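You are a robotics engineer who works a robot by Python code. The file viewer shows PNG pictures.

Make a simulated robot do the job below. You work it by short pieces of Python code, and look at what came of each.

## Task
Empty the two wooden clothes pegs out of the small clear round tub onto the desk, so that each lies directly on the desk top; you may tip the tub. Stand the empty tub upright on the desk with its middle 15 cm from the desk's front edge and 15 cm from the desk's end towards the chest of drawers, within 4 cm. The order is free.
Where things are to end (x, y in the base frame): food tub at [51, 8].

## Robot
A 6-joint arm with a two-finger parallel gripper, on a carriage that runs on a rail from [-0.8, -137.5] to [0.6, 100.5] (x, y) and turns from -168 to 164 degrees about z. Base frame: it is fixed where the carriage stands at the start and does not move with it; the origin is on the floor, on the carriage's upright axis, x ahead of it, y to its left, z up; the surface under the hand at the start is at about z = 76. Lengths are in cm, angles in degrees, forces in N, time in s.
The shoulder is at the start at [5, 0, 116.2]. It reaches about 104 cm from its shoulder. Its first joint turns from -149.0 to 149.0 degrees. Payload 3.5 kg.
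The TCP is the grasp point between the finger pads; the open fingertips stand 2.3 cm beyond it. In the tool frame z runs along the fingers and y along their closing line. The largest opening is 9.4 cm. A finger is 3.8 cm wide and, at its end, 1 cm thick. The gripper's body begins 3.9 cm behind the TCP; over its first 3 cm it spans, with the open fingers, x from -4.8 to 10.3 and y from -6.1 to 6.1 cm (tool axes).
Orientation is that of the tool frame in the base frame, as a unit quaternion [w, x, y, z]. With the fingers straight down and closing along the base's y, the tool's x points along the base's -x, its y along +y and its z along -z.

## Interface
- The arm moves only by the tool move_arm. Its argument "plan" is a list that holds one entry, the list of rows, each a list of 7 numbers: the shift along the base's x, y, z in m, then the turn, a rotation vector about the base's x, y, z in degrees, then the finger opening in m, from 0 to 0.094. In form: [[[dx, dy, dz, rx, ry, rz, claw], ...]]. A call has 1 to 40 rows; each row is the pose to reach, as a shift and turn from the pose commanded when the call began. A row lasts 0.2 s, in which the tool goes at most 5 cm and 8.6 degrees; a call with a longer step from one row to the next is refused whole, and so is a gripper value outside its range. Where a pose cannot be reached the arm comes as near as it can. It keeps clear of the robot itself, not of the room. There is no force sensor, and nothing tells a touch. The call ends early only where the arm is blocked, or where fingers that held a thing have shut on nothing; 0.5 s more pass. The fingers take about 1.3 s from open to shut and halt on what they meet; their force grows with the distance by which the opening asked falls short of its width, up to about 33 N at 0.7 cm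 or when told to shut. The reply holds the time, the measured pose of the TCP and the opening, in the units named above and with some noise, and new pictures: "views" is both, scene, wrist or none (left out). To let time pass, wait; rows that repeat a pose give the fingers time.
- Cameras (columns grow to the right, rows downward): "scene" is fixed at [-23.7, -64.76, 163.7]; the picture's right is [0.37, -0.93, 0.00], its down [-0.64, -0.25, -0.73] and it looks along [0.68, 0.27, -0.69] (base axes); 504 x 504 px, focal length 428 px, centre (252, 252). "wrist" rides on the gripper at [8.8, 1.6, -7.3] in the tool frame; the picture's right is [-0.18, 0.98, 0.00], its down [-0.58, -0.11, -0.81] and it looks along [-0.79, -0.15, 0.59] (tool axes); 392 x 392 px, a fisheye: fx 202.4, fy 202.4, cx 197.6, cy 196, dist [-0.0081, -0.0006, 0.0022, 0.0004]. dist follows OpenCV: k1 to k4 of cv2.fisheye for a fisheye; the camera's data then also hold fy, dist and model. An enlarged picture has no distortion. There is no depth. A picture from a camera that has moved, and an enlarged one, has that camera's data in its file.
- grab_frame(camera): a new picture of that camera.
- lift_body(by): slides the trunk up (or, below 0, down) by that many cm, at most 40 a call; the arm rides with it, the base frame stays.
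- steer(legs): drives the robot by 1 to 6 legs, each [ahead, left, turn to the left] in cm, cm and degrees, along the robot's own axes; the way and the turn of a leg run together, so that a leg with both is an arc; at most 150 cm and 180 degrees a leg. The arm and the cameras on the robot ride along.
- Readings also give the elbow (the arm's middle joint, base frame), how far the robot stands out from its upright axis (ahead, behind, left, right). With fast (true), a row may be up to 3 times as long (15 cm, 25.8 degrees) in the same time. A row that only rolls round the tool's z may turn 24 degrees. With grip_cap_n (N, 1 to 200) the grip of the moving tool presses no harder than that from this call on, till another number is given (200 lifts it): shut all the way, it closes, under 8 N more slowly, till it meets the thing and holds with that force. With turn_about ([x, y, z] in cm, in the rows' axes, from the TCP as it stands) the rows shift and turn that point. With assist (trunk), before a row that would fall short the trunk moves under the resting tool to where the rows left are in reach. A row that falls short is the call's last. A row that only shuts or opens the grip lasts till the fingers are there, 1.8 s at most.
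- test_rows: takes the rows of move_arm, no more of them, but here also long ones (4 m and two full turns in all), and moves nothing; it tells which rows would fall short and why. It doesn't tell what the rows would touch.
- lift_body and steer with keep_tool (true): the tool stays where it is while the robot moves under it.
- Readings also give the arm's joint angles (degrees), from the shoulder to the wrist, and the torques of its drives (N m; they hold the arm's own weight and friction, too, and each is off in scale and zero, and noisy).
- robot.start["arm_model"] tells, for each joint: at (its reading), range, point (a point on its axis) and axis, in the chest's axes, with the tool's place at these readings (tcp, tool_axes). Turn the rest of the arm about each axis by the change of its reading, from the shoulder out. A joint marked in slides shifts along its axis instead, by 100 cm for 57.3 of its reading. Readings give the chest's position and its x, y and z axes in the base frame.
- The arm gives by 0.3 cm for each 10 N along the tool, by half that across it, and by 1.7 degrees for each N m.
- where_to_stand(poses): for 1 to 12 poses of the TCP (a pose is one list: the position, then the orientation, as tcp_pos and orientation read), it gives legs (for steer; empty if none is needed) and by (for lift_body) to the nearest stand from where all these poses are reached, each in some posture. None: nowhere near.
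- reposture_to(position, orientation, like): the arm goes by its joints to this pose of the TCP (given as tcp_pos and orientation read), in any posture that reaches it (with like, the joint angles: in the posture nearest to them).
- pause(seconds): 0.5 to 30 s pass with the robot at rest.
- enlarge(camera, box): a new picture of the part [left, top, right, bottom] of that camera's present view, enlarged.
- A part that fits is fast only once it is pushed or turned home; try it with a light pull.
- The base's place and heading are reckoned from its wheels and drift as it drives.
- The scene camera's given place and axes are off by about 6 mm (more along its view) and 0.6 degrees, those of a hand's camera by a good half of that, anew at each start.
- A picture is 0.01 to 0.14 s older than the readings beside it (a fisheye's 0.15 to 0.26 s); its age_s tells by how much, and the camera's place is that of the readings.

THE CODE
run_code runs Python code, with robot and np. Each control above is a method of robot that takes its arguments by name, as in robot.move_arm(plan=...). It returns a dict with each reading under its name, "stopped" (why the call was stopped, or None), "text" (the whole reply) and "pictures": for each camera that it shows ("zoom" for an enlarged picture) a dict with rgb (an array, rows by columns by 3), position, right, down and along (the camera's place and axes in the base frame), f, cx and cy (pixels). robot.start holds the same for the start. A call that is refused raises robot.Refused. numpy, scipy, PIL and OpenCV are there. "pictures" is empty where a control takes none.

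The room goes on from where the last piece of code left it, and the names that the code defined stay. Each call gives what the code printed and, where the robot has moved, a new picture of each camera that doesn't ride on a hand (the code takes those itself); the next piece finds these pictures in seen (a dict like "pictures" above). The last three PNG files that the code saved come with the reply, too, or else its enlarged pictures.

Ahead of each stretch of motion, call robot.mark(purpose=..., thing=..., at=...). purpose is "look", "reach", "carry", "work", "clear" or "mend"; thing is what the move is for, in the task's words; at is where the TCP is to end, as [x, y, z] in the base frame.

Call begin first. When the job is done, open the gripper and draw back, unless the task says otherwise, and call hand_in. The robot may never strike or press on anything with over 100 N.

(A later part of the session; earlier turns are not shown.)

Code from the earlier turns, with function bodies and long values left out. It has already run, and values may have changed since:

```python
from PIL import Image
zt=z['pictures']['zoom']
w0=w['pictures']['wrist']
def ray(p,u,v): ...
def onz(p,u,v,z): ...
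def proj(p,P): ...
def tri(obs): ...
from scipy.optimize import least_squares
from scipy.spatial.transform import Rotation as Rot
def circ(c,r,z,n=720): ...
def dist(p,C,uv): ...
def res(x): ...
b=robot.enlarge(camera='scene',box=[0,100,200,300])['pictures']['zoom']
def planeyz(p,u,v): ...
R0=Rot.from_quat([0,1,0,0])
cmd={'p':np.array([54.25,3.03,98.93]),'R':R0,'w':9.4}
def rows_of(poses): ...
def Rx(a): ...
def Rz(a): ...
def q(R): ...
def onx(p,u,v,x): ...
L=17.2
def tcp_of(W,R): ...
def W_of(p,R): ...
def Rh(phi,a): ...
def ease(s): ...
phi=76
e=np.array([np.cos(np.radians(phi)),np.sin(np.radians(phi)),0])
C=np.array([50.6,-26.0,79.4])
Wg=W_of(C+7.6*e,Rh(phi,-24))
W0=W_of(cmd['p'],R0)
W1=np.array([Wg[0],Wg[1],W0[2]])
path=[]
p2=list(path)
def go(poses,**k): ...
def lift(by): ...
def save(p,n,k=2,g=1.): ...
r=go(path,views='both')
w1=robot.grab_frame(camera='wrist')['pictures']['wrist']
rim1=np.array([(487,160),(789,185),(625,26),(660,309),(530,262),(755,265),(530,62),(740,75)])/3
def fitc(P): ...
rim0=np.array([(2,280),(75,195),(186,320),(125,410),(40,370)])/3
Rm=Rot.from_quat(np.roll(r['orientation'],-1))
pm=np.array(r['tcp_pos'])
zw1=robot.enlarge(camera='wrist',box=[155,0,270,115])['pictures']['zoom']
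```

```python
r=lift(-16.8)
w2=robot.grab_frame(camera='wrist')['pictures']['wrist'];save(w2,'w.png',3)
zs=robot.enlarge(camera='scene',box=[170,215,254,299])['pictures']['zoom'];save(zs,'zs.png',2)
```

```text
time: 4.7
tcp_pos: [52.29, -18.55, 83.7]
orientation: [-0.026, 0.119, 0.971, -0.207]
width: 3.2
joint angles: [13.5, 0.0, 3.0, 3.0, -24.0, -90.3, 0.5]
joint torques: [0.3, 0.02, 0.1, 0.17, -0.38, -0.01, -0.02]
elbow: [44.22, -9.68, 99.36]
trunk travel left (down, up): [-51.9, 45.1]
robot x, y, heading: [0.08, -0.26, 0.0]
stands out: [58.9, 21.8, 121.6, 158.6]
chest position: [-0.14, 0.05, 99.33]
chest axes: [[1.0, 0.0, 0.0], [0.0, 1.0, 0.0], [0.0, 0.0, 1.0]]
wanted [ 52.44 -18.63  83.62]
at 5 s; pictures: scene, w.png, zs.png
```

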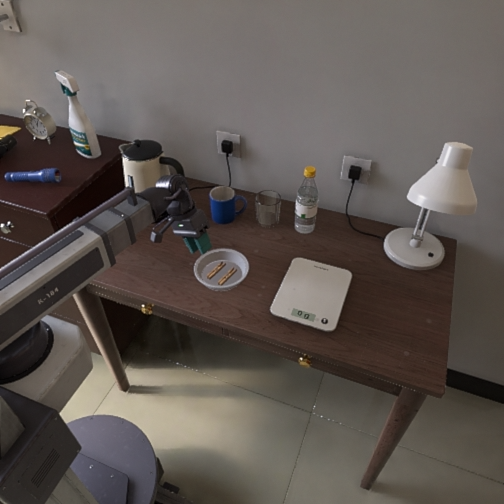

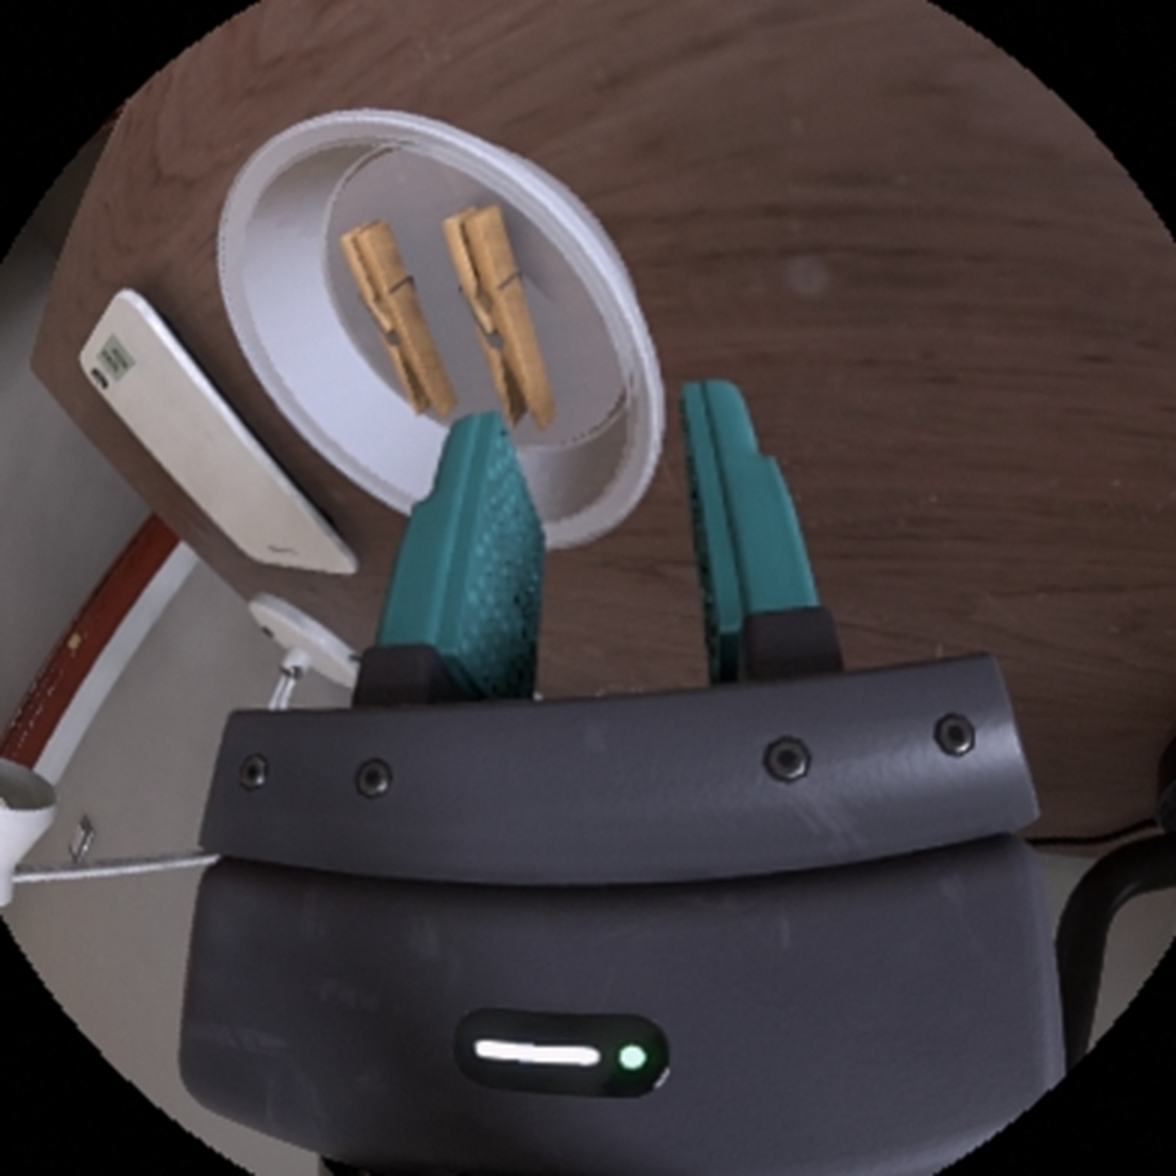

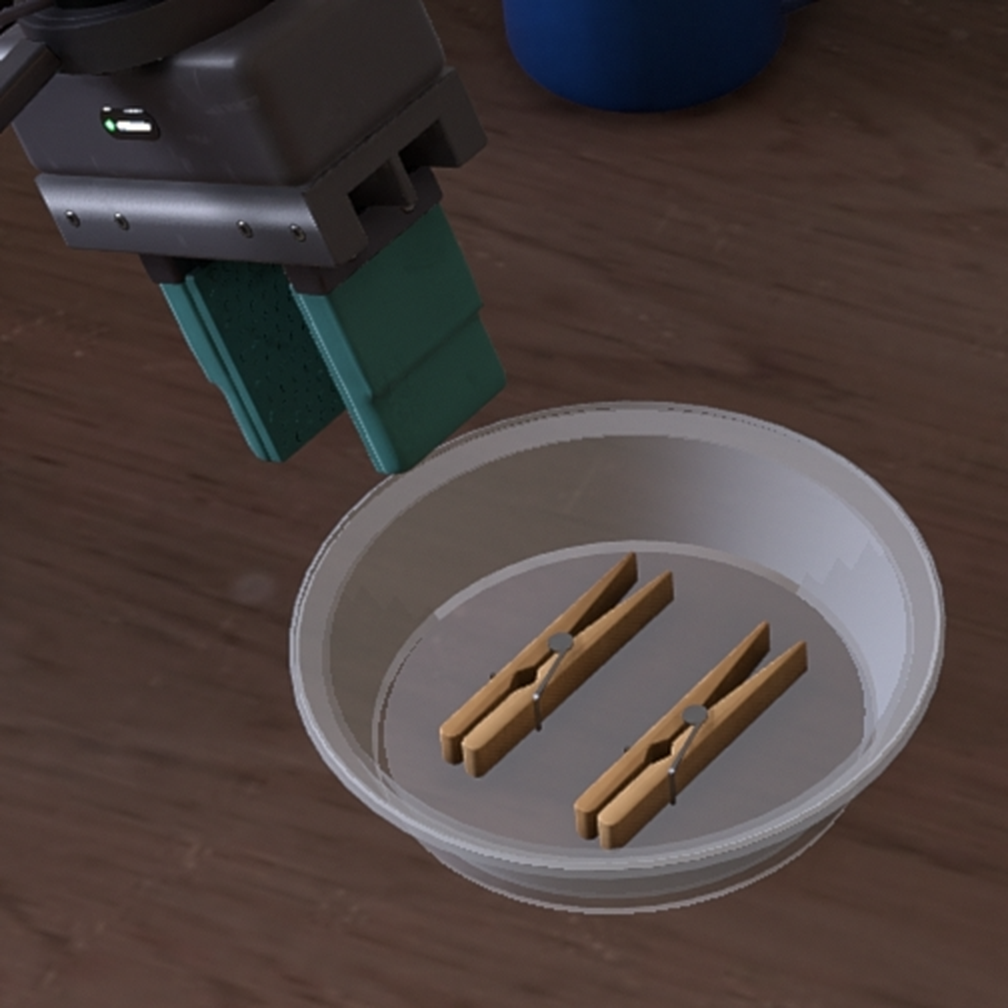

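```python
print('spring1',tri([(zw1,630/3,760/3),(w2,495/3,341/3),(w0,131/3,289/3)]),tri([(zw1,630/3,760/3),(w2,495/3,341/3)]))
print('spring2',tri([(zw1,478/3,772/3),(w2,392/3,338/3)]))
print('stain',tri([(zw1,1045/3,590/3),(w2,806/3,276/3),(w0,239/3,232/3)]),tri([(zw1,1045/3,590/3),(w2,806/3,276/3)]))
rim2=np.array([(218,260),(370,108),(262,142),(270,410),(380,505),(570,547),(664,420),(640,300),(530,160)])/3
for zz in (79,79.5,80):
    print(zz,fitc(np.array([onz(w1,*u,zz) for u in rim1])),fitc(np.array([onz(w2,*u,zz) for u in rim2])))
Rm=Rot.from_quat(np.roll(r['orientation'],-1));pm=np.array(r['tcp_pos'])
T=pm+Rm.apply([[1.9,-1.6,2.3],[1.9,1.6,2.3],[-1.9,-2.6,2.3],[1.9,-2.6,2.3],[1.9,2.6,2.3]]);print(T,2*proj(zs,T))
print('outer tip corner',tri([(zs,281/2,461/2),(w2,683/3,383/3)]),'inner',tri([(zs,378/2,470/2),(w2,498/3,411/3)]),'spring',tri([(zs,561/2,642/2),(w2,495/3,341/3)]),'stain',tri([(zs,252/2,587/2),(w2,806/3,276/3)]))
zw2=robot.enlarge(camera='wrist',box=[120,30,260,170])['pictures']['zoom'];save(zw2,'zw.png',3)
```

```text
spring1 (array([ 50.26, -23.74,  77.64]), [np.float64(0.18281524674634514), np.float64(0.16236845717645404), np.float64(0.32464201454805824)]) (array([ 50.37, -23.77,  77.79]), [np.float64(0.049451127516167856), np.float64(0.0494511275161823)])
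spring2 (array([ 49.35, -27.64,  77.75]), [np.float64(0.07230293369326), np.float64(0.07230293369324459)])
stain (array([ 50.44, -15.31,  76.76]), [np.float64(0.22503967550930143), np.float64(0.021161530396907397), np.float64(0.22684809200418385)]) (array([ 50.76, -15.44,  76.09]), [np.float64(0.06732741880796692), np.float64(0.06732741880795749)])
79 (array([ 49.92, -26.09]), np.float64(7.768073413720324)) (array([ 50.05, -26.75]), np.float64(8.289260494413806))
79.5 (array([ 49.83, -25.84]), np.float64(7.626835715289032)) (array([ 49.81, -26.07]), np.float64(7.900093335051871))
80 (array([ 49.74, -25.58]), np.float64(7.485598016857936)) (array([ 49.58, -25.39]), np.float64(7.510926175689825))
[[ 49.86 -20.42  82.26]
 [ 50.57 -17.58  80.95]
 [ 53.33 -22.22  82.66]
 [ 49.64 -21.3   82.66]
 [ 50.79 -16.7   80.54]] [[375.83 492.06]
 [284.85 481.75]
 [511.61 403.28]
 [404.94 495.36]
 [257.08 478.6 ]]
outer tip corner (array([ 50.82, -17.2 ,  80.93]), [np.float64(0.27127258138401156), np.float64(0.2712725813840143)]) inner (array([ 49.99, -20.31,  82.46]), [np.float64(0.2717556732068288), np.float64(0.2717556732068294)]) spring (array([ 50.73, -24.22,  77.6 ]), [np.float64(0.3083765625949901), np.float64(0.308376562594984)]) stain (array([ 51.06, -15.68,  76.02]), [np.float64(0.3086015975733899), np.float64(0.3086015975733865)])
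at 5 s; pictures: zw.png
```

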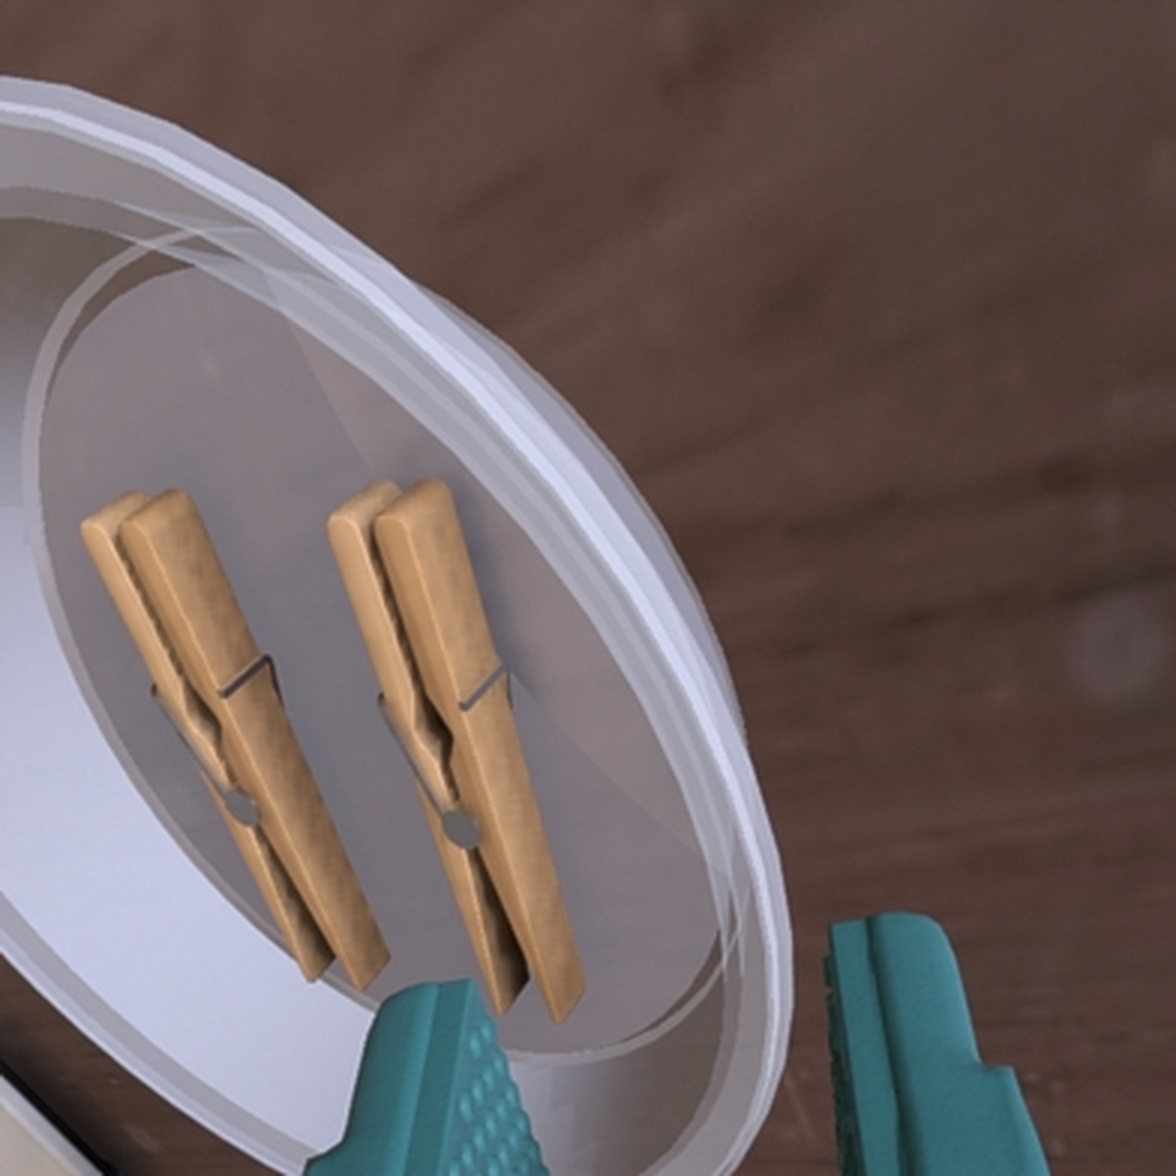

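```python
r=lift(-4.0)
p0=cmd['p'].copy();Rg=cmd['R'];d=np.array([-0.65,-0.5,0])
r=go([(p0+0.6*d,Rg,2.6),(p0+d,Rg,1.9),(p0+d,Rg,0)],grip_cap_n=22,views='none')
w3=robot.grab_frame(camera='wrist')['pictures']['wrist'];save(w3,'w.png',3)
zs3=robot.enlarge(camera='scene',box=[170,215,254,299])['pictures']['zoom'];save(zs3,'zs.png',2)
```

```text
time: 5.6
tcp_pos: [52.52, -18.47, 79.66]
orientation: [-0.026, 0.12, 0.971, -0.206]
width: 3.2
joint angles: [13.5, 0.0, 3.0, 3.0, -24.0, -90.3, 0.5]
joint torques: [-0.49, 0.0, -0.19, 0.08, -0.41, 0.0, 0.02]
elbow: [44.63, -9.47, 95.2]
trunk travel left (down, up): [-47.9, 49.1]
robot x, y, heading: [0.08, -0.26, 0.0]
stands out: [58.8, 21.9, 121.6, 158.6]
chest position: [0.0, 0.06, 95.3]
chest axes: [[1.0, 0.0, 0.0], [0.0, 1.0, 0.0], [0.0, 0.0, 1.0]]
wanted [ 52.44 -18.63  79.62]
time: 7.4
tcp_pos: [51.83, -19.19, 79.69]
orientation: [-0.023, 0.12, 0.971, -0.208]
width: 1.0
joint angles: [14.2, 0.0, 2.9, 2.9, -24.1, -89.8, -0.1]
joint torques: [-0.32, 0.0, -0.23, -0.02, -0.45, 0.05, 0.03]
elbow: [43.67, -9.93, 95.53]
joints allow a turn about the tool's z of: [170.0, -170.0]
trunk travel left (down, up): [-47.9, 49.1]
robot x, y, heading: [0.08, -0.26, 0.0]
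stands out: [58.2, 21.9, 121.6, 158.6]
chest position: [-0.01, 0.02, 95.43]
chest axes: [[1.0, 0.0, 0.0], [0.0, 1.0, 0.0], [0.0, 0.0, 1.0]]
wanted [ 51.79 -19.13  79.62] [-0.03  0.12  0.97 -0.21]
at 7 s; pictures: scene, w.png, zs.png
```

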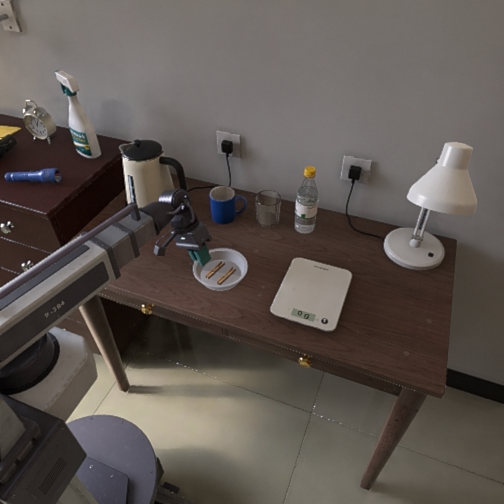

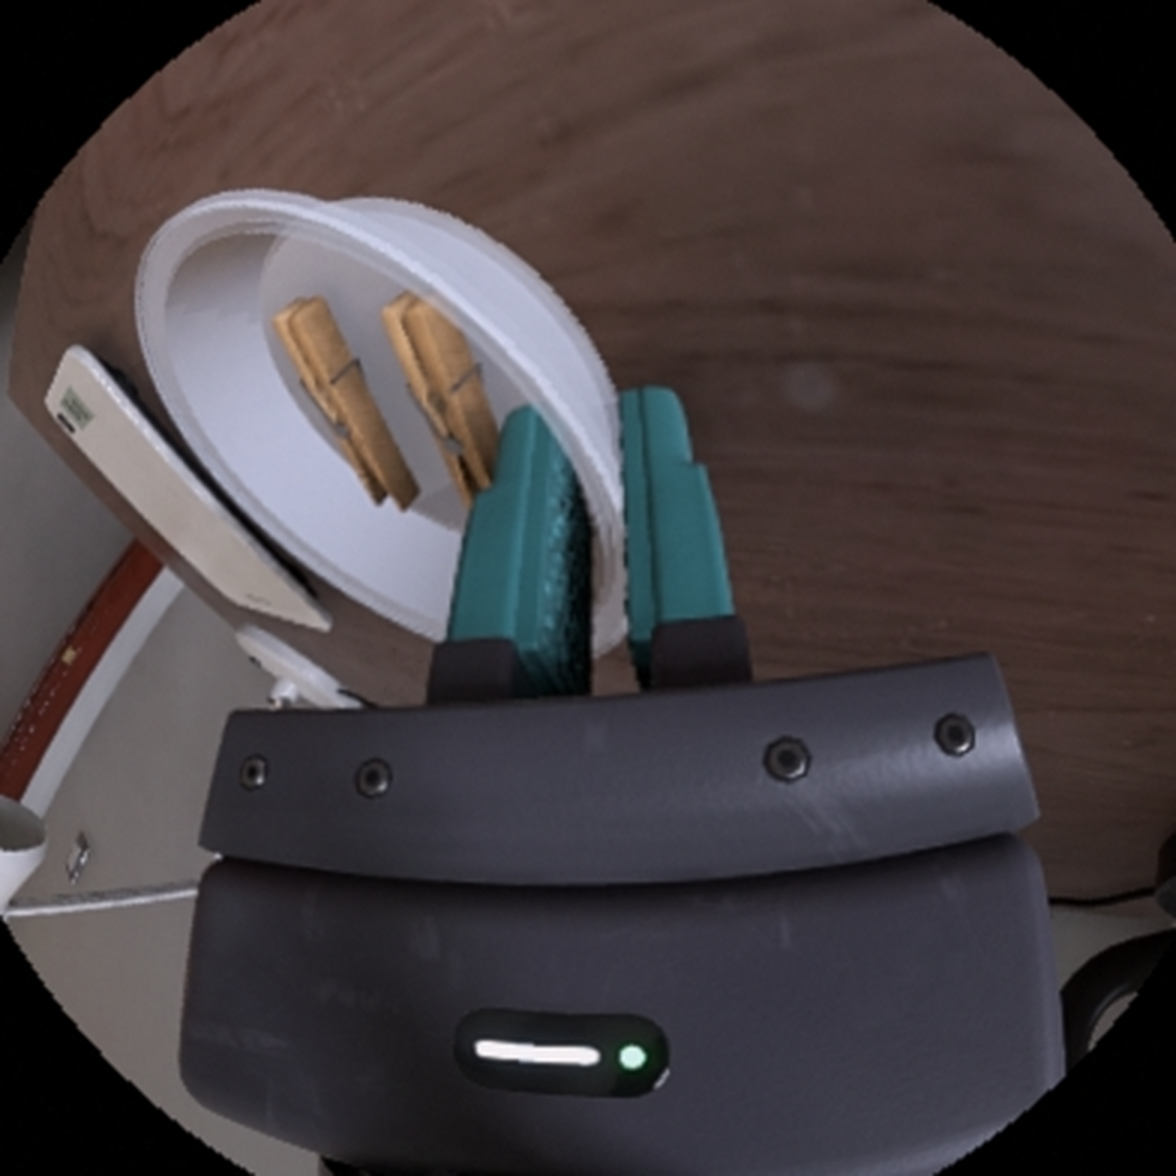

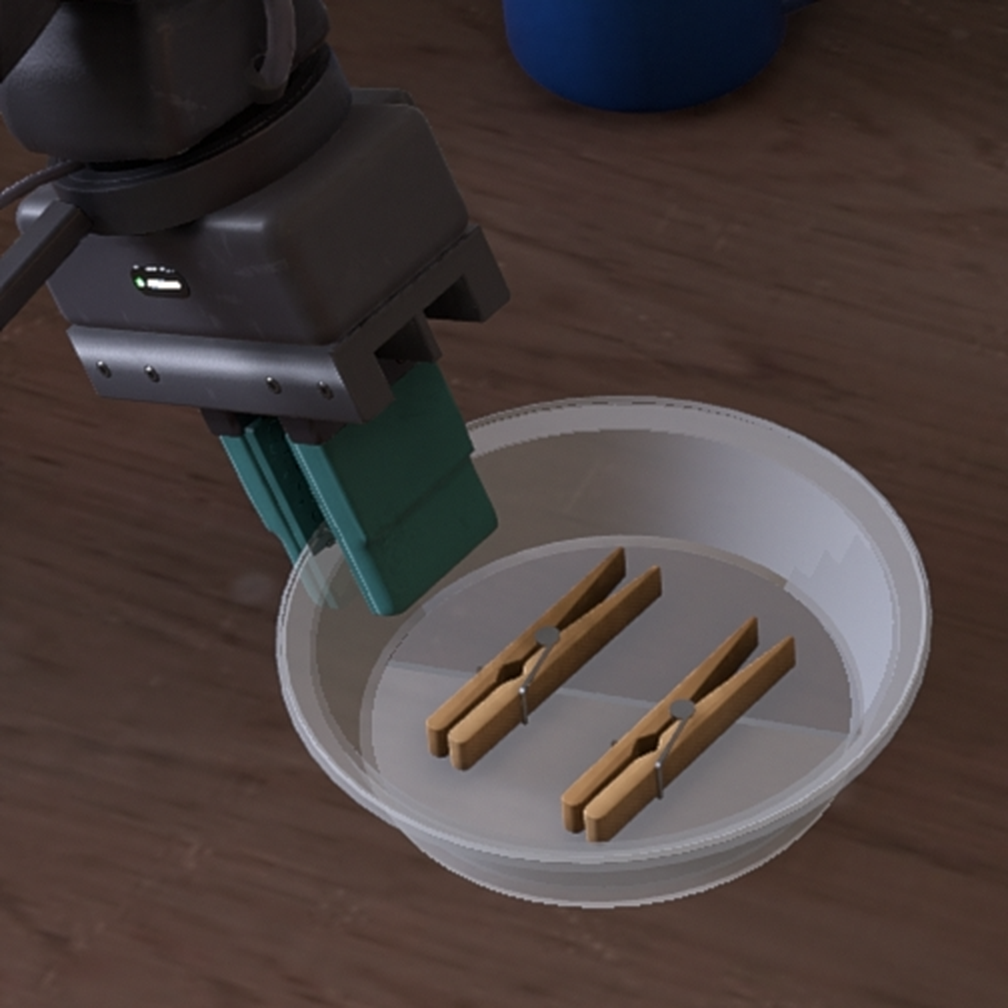

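```python
Cg=np.array([50.0,-25.6]);pg=cmd['p'].copy()
tubT=Rg.inv().apply(np.vstack([circ(Cg,7.55,79.7,73),circ(Cg,5.9,76.1,73)])-pg)
def tub_at(p,R): return p+R.apply(tubT)
def pose_pol(psi,rho,th,Wz,dphi=0,w=0):
    R=Rh(90+psi+dphi,-24+th);W=[5+rho*np.cos(np.radians(psi)),rho*np.sin(np.radians(psi)),Wz]
    return (tcp_of(W,R),R,w)
Wg=W_of(pg,Rg);psi0=np.degrees(np.arctan2(Wg[1],Wg[0]-5));rho0=np.hypot(Wg[1],Wg[0]-5);dphi0=76-90-psi0
print(Wg,psi0,rho0,dphi0)
robot.mark(purpose='work',thing='small clear round tub: tip the two clothes pegs out onto the desk',at=[float(v) for v in pose_pol(-38,51,100,100.5,7)[0]])
r=lift(9.2)
w4=robot.grab_frame(camera='wrist')['pictures']['wrist'];save(w4,'w.png',3)
Wz=W_of(cmd['p'],cmd['R'])[2]
def trap(n,a=0.25):
    t=np.arange(1,n+1)/n;v=1/(1-a)
    return np.where(t<a,v*t*t/(2*a),np.where(t>1-a,1-v*(1-t)**2/(2*a),v*(t-a/2)))
tip=[pose_pol(psi0+(-38-psi0)*s,rho0+(51-rho0)*s,80*s,Wz,dphi0+(7-dphi0)*s) for s in trap(15)]
for p,R,w in tip:
    T=tub_at(p,R);print(p,T[T[:,2].argmin()])
print(robot.test_rows(plan=[rows_of(tip+[pose_pol(-38,51,t,Wz,7) for t in (85,90,95,100,105,110,115,120)])])['text'])
```

```text
[ 53.48 -12.34  95.33] -14.277827974182324 50.02631126082571 0.2778279741823244
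time: 9.0
tcp_pos: [51.78, -19.11, 88.85]
orientation: [-0.025, 0.119, 0.971, -0.207]
width: 0.99
joint angles: [14.3, 0.0, 2.9, 2.9, -24.0, -89.8, -0.1]
joint torques: [-0.39, 0.03, -0.1, 0.08, -0.56, -0.04, 0.03]
elbow: [43.89, -9.98, 104.85]
trunk travel left (down, up): [-57.1, 39.9]
robot x, y, heading: [0.08, -0.26, 0.0]
stands out: [58.3, 21.9, 121.6, 158.6]
chest position: [0.04, 0.02, 104.58]
chest axes: [[1.0, 0.0, -0.0001], [0.0, 1.0, 0.0], [0.0001, 0.0, 1.0]]
wanted [ 51.79 -19.13  88.82]
[ 51.78 -19.11  88.7 ] [ 48.44 -31.21  84.98]
[ 51.76 -19.04  88.39] [ 48.34 -30.92  84.05]
[ 51.74 -18.91  87.95] [ 48.22 -30.34  82.6 ]
[ 51.76 -18.69  87.54] [ 48.16 -29.36  80.85]
[ 51.83 -18.42  87.34] [ 48.25 -28.13  79.31]
[ 51.94 -18.17  87.4 ] [ 48.48 -26.77  78.16]
[ 52.08 -17.95  87.73] [ 48.84 -25.34  77.41]
[ 52.24 -17.81  88.32] [ 49.34 -23.88  77.08]
[ 52.4  -17.78  89.16] [ 49.94 -22.45  77.17]
[ 52.53 -17.86  90.23] [ 50.62 -21.11  77.69]
[ 52.61 -18.1   91.53] [ 51.36 -19.89  78.61]
[ 52.63 -18.47  92.9 ] [ 50.12 -22.35  79.41]
[ 52.6  -18.83  93.99] [ 50.59 -21.69  80.16]
[ 52.55 -19.08  94.68] [ 50.86 -21.33  80.69]
[ 52.53 -19.18  94.91] [ 50.96 -21.21  80.88]
every row is in reach
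at 9 s; pictures: scene, w.png
```

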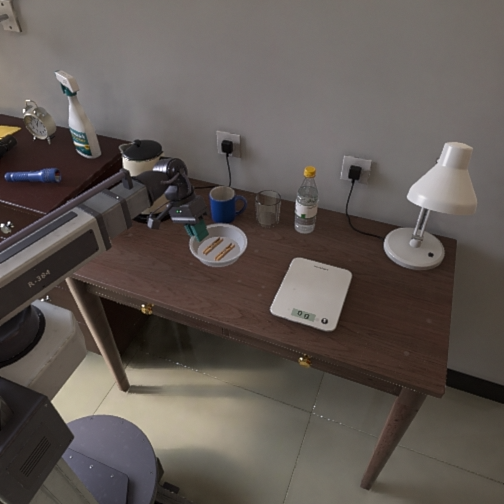

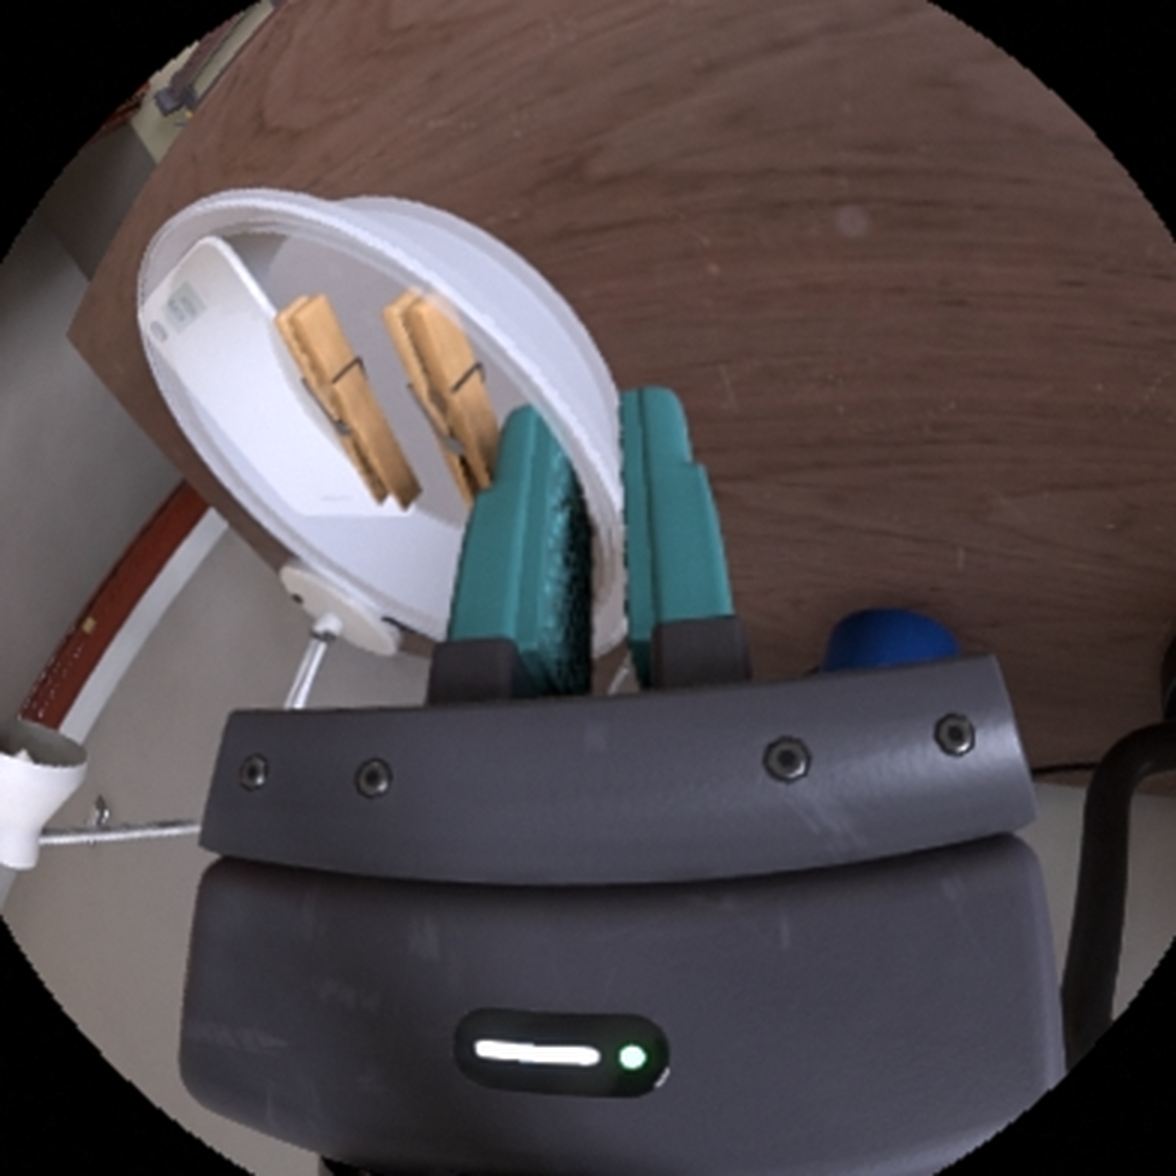

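```python
r=go(tip,views='none')
w5=robot.grab_frame(camera='wrist')['pictures']['wrist'];save(w5,'w.png',3)
zs5=robot.enlarge(camera='scene',box=[150,180,270,300])['pictures']['zoom'];save(zs5,'zs.png',2)
```

```text
time: 12.2
tcp_pos: [52.67, -19.24, 94.93]
orientation: [0.129, 0.237, 0.851, 0.451]
width: 0.88
joint angles: [37.9, 0.0, 3.2, 3.2, 55.7, -95.4, -4.0]
joint torques: [0.21, -0.02, -0.15, -0.01, 0.98, 0.0, 0.0]
elbow: [37.12, -25.36, 104.57]
joints allow a turn about the tool's z of: [170.0, -160.0]
trunk travel left (down, up): [-57.1, 39.9]
robot x, y, heading: [0.08, -0.26, 0.0]
stands out: [55.6, 21.9, 121.6, 158.6]
chest position: [0.04, 0.02, 104.62]
chest axes: [[1.0, 0.0, 0.0], [0.0, 1.0, 0.0], [0.0, 0.0, 1.0]]
wanted [ 52.53 -19.18  94.91] [0.12 0.24 0.85 0.45]
at 13 s; pictures: scene, w.png, zs.png
```

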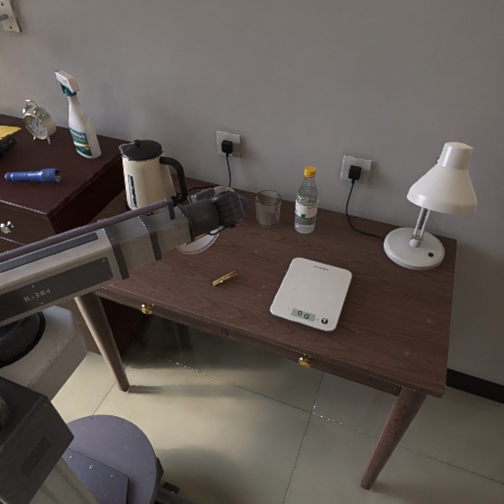

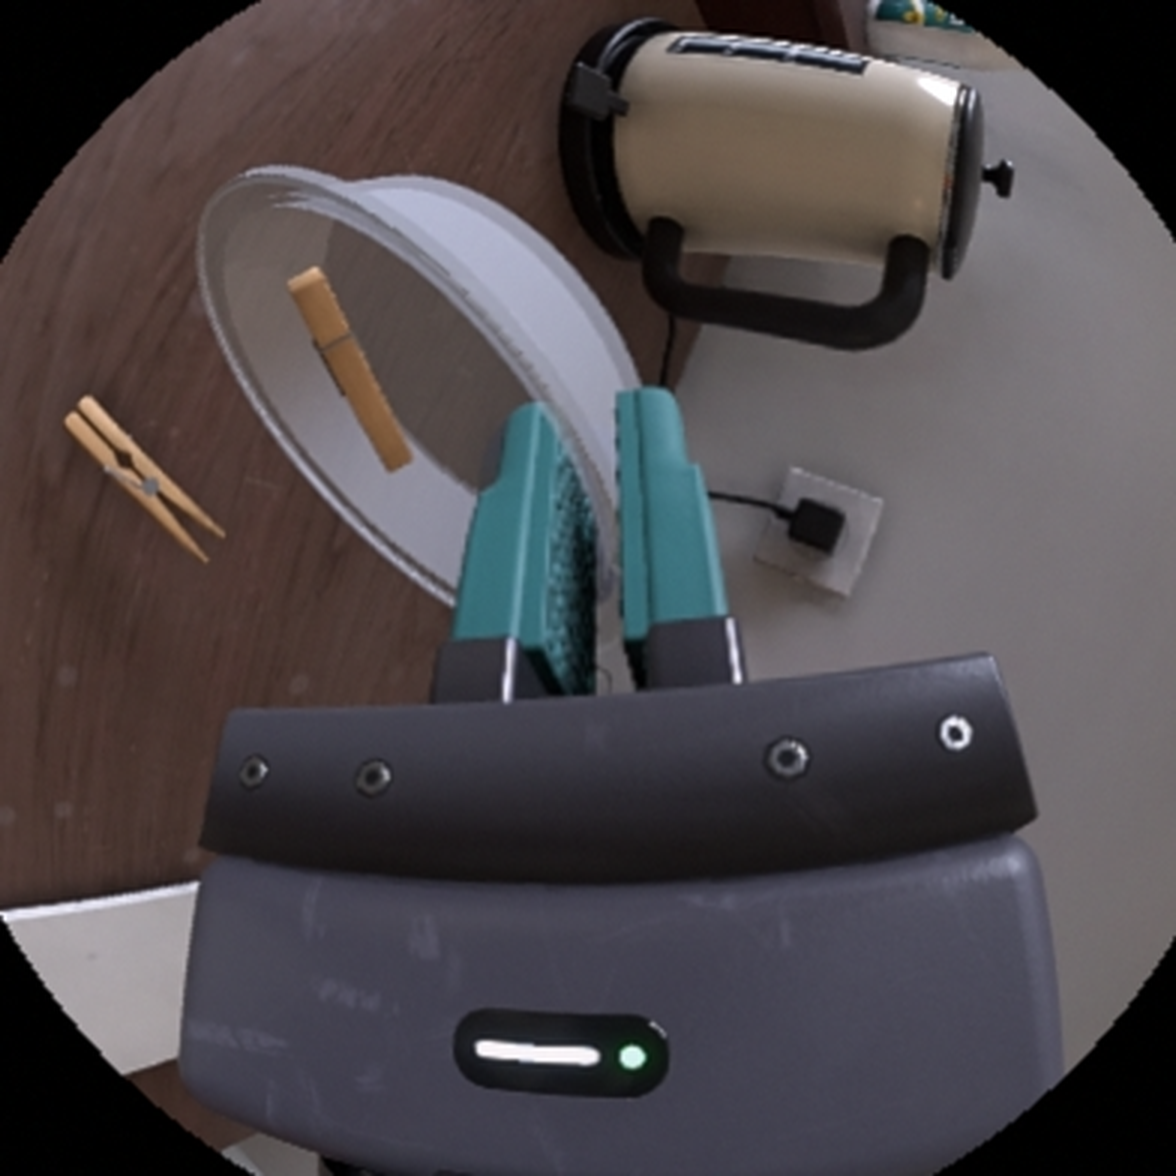

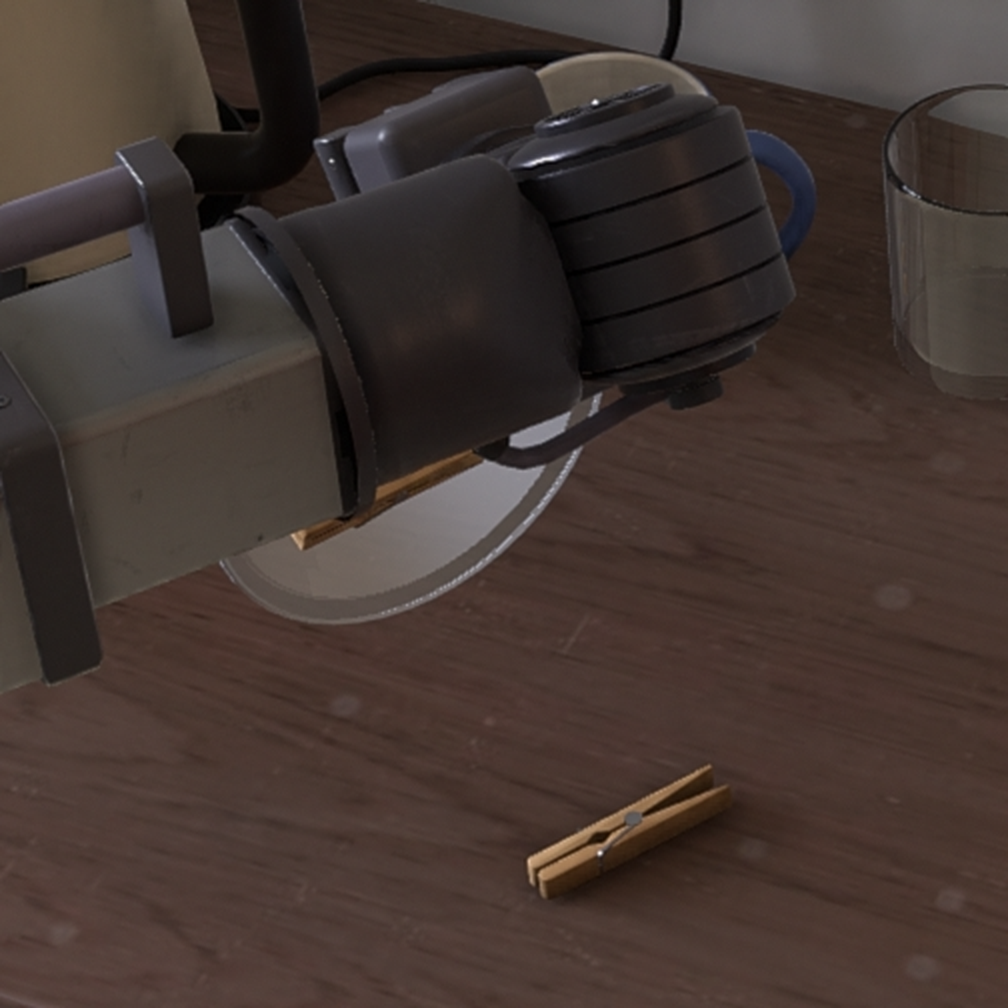

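```python
from PIL import ImageDraw
rimA=np.array([(137,300),(165,222),(260,188),(160,395),(230,490),(340,582),(430,634),(626,540)])/3
footA=np.array([(400,200),(500,247),(570,317),(608,378)])/3
rimB=np.array([(197,245),(220,187),(280,165),(215,330),(270,435),(360,537),(440,600),(615,540)])/3
footB=np.array([(430,177),(520,220),(595,298),(632,368)])/3
def model(x,p,R):
    dR=Rot.from_rotvec(x[:3],degrees=True)
    A=Rg.inv().apply(circ(Cg,7.55,79.7)-pg);B=Rg.inv().apply(circ(Cg,5.9,76.1)-pg)
    return [p+R.apply(dR.apply(P)+x[3:6]) for P in (A,B)]
def toolpose(pic):
    # tool pose from the camera's data
    Mt=np.array([w0['right'],w0['down'],w0['along']]).T;Mt=R0.inv().as_matrix()@Mt
    M=np.array([pic['right'],pic['down'],pic['along']]).T;R=Rot.from_matrix(M@Mt.T)
    return pic['position']-R.apply([8.8,1.6,-7.3]),R
def fitpose(pic,rim,foot,name):
    p,R=toolpose(pic);ax=Rg.inv().apply([0,0,1])
    def rs(x):
        A,B=model(x,p,R);return dist(pic,A,rim)+dist(pic,B,foot)+[x[:3]@ax]
    f=least_squares(rs,np.zeros(6),x_scale=[5,5,5,1,1,1]);print(f.x,np.round(f.fun,1))
    im=Image.fromarray(pic['rgb']).resize((1176,1176),Image.LANCZOS);d=ImageDraw.Draw(im)
    for P in model(f.x,p,R):
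        for u in 3*proj(pic,P[::8]): d.ellipse([u[0]-1.5,u[1]-1.5,u[0]+1.5,u[1]+1.5],fill='red')
    im.save(name);return f.x
xA=fitpose(w4,rimA,footA,'a.png');xB=fitpose(w5,rimB,footB,'b.png')
for P in model(xB-xA,cmd['p'],cmd['R']): print(P[P[:,2].argmin()])
print('peg',onz(zs5,315,415,76.6))
zw5=robot.enlarge(camera='wrist',box=[150,115,260,225])['pictures']['zoom'];save(zw5,'zw.png',3,0.8)
```

```text
[ 0.84 -0.83  0.35  0.34 -0.18  0.66] [ 0.2  0.6  1.9  0.5 -1.  -1.4  0.4  1.  -1.6 -2.1 -1.2  1.1  0. ]
[-10.08  -1.68   0.74   0.38  -0.22   0.55] [ 0.5  0.3  1.2 -0.4 -0.1 -0.4 -0.2  0.1 -1.1 -1.3 -0.2  0.9  0. ]
[ 52.37 -19.04  80.68]
[ 54.26 -16.01  82.39]
peg [ 49.21 -27.58  76.6 ]
at 13 s; pictures: a.png, b.png, zw.png
```

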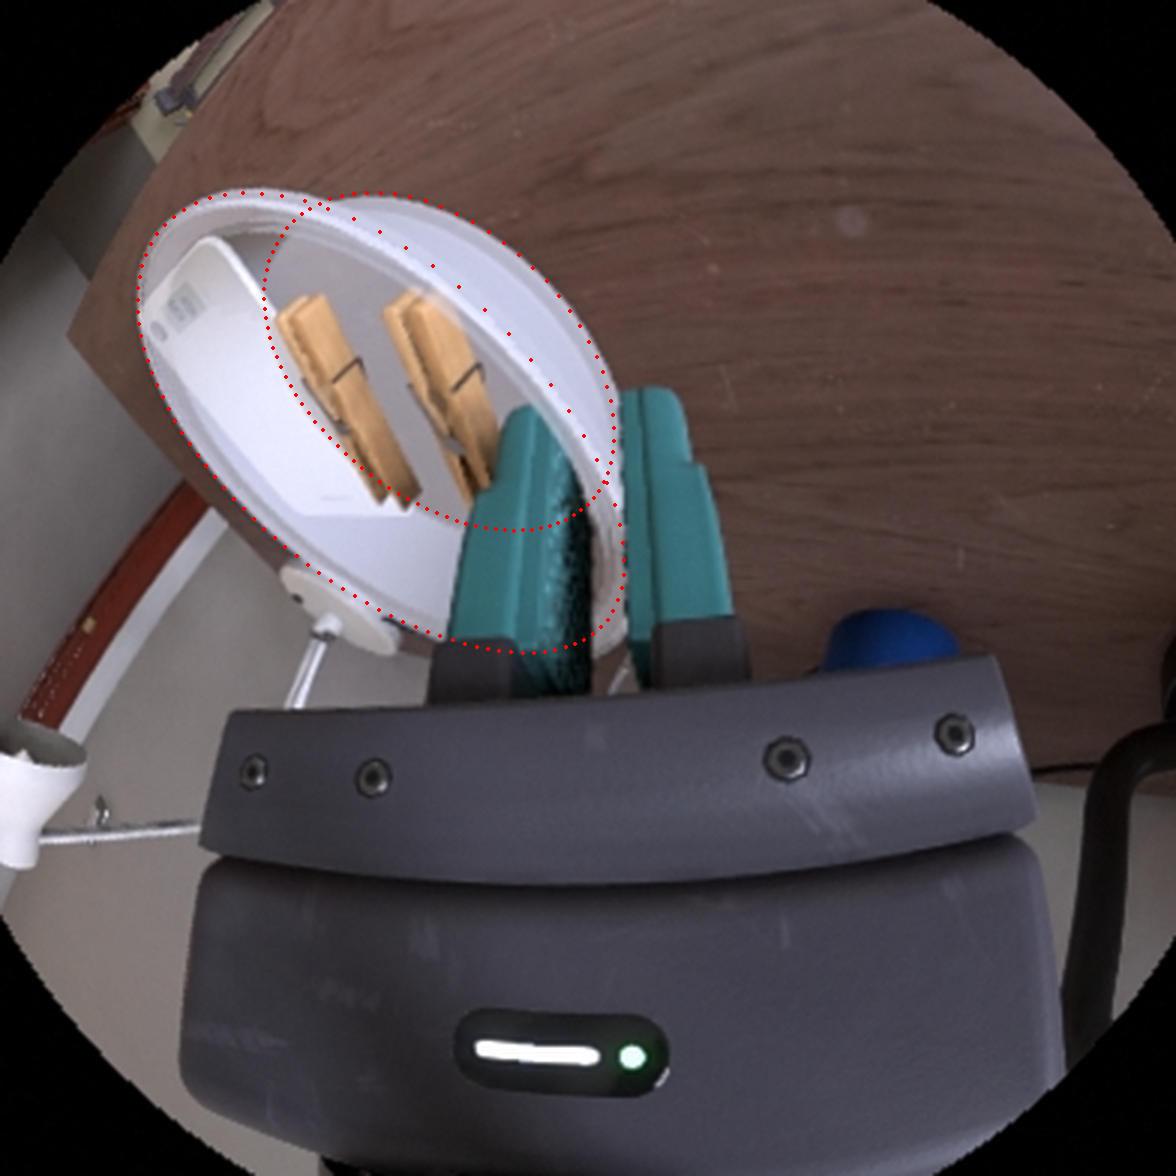

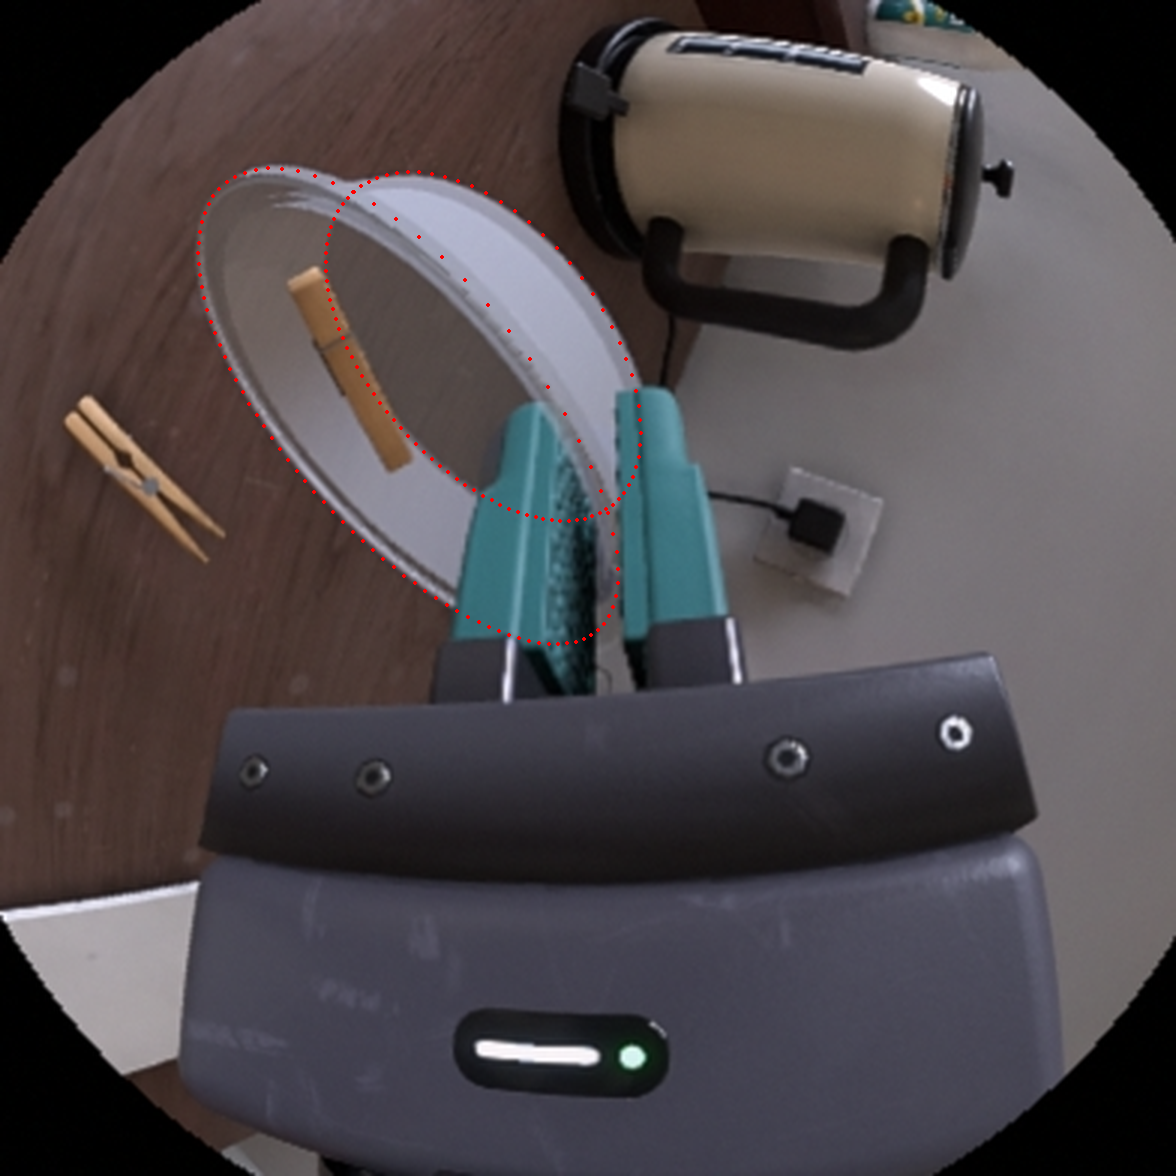

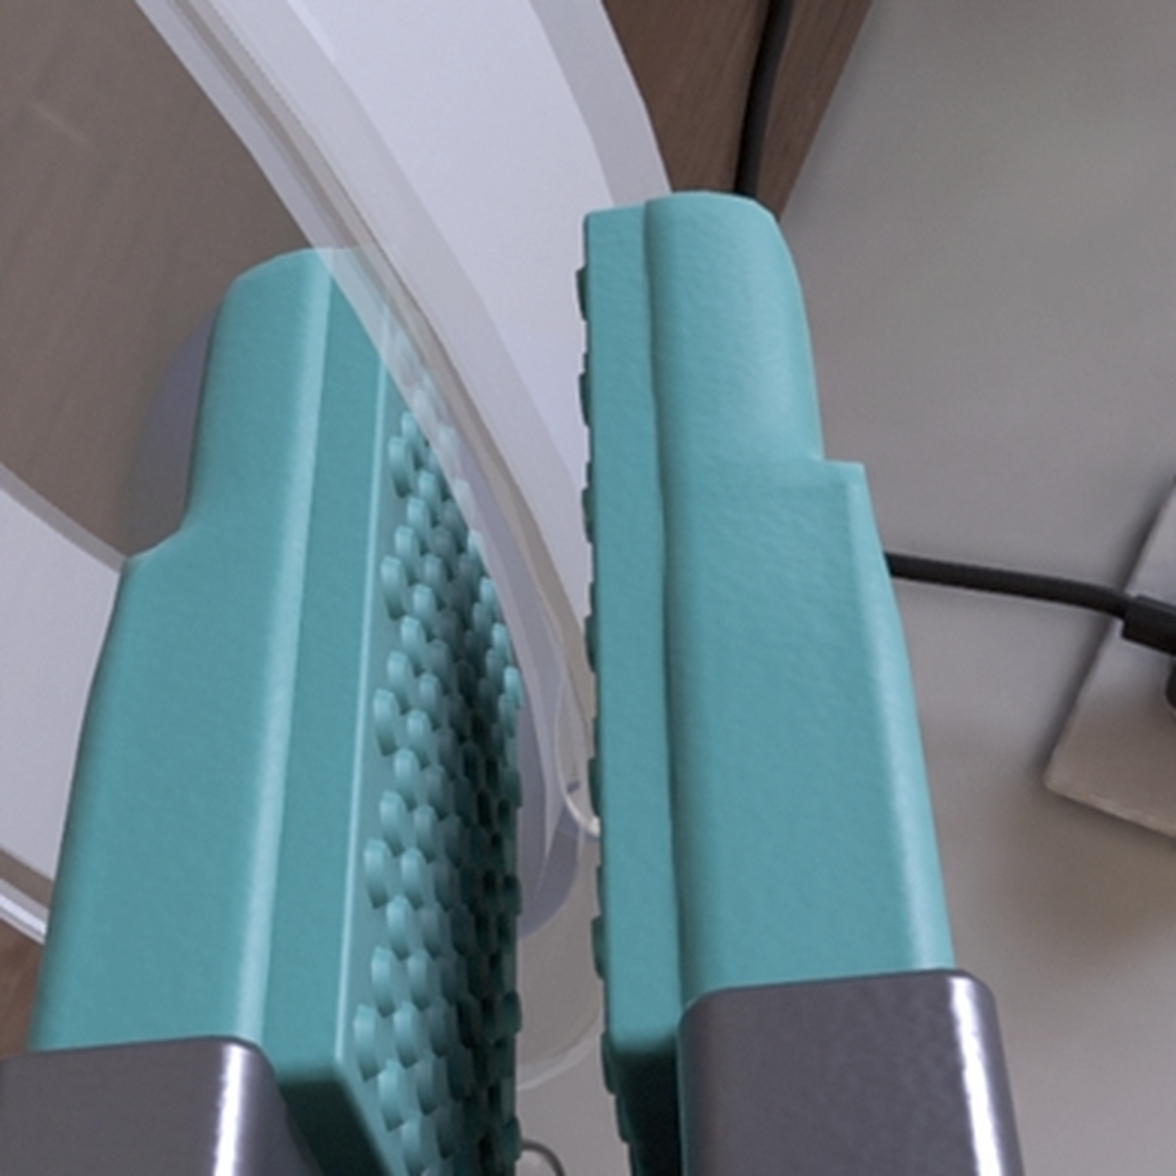

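```python
r=lift(-3.7)
Wz=W_of(cmd['p'],cmd['R'])[2]
tip2=[pose_pol(-38,51,80+22*s,Wz,7) for s in trap(10)]
for P in model(xB-xA,*tip2[-1][:2]): print(P[P[:,2].argmin()],P.max(0))
r=go(tip2,views='none')
w6=robot.grab_frame(camera='wrist')['pictures']['wrist'];save(w6,'w.png',3)
zs6=robot.enlarge(camera='scene',box=[150,190,270,310])['pictures']['zoom'];save(zs6,'zs.png',2)
```

```text
time: 13.6
tcp_pos: [52.63, -19.2, 91.15]
orientation: [0.129, 0.237, 0.851, 0.451]
width: 0.88
joint angles: [37.9, 0.0, 3.2, 3.2, 55.7, -95.4, -4.0]
joint torques: [0.02, 0.0, -0.12, 0.22, 0.85, -0.05, 0.03]
elbow: [37.52, -25.35, 100.75]
trunk travel left (down, up): [-53.4, 43.6]
robot x, y, heading: [0.08, -0.26, 0.0]
stands out: [55.6, 21.8, 121.6, 158.6]
chest position: [0.0, -0.02, 100.79]
chest axes: [[1.0, 0.0, 0.0], [0.0, 1.0, 0.0], [0.0, 0.0, 1.0]]
wanted [ 52.53 -19.18  91.21]
[ 56.49 -12.31  84.07] [ 61.52 -10.08  97.98]
[ 57.91 -10.04  86.99] [61.83 -8.3  97.86]
time: 16.0
tcp_pos: [53.95, -17.0, 97.21]
orientation: [0.168, 0.211, 0.749, 0.606]
width: 0.88
joint angles: [37.9, 0.0, 3.1, 3.1, 77.7, -96.5, -1.4]
joint torques: [0.24, -0.03, -0.09, -0.03, 1.1, -0.04, 0.03]
elbow: [37.31, -25.28, 100.94]
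joints allow a turn about the tool's z of: [170.0, -170.0]
trunk travel left (down, up): [-53.4, 43.6]
robot x, y, heading: [0.08, -0.26, 0.0]
stands out: [56.8, 21.8, 121.6, 158.6]
chest position: [-0.04, 0.07, 100.87]
chest axes: [[1.0, 0.0, 0.0], [0.0, 1.0, 0.0], [0.0, 0.0, 1.0]]
wanted [ 53.85 -16.98  97.25] [0.17 0.21 0.75 0.61]
at 16 s; pictures: scene, w.png, zs.png
```

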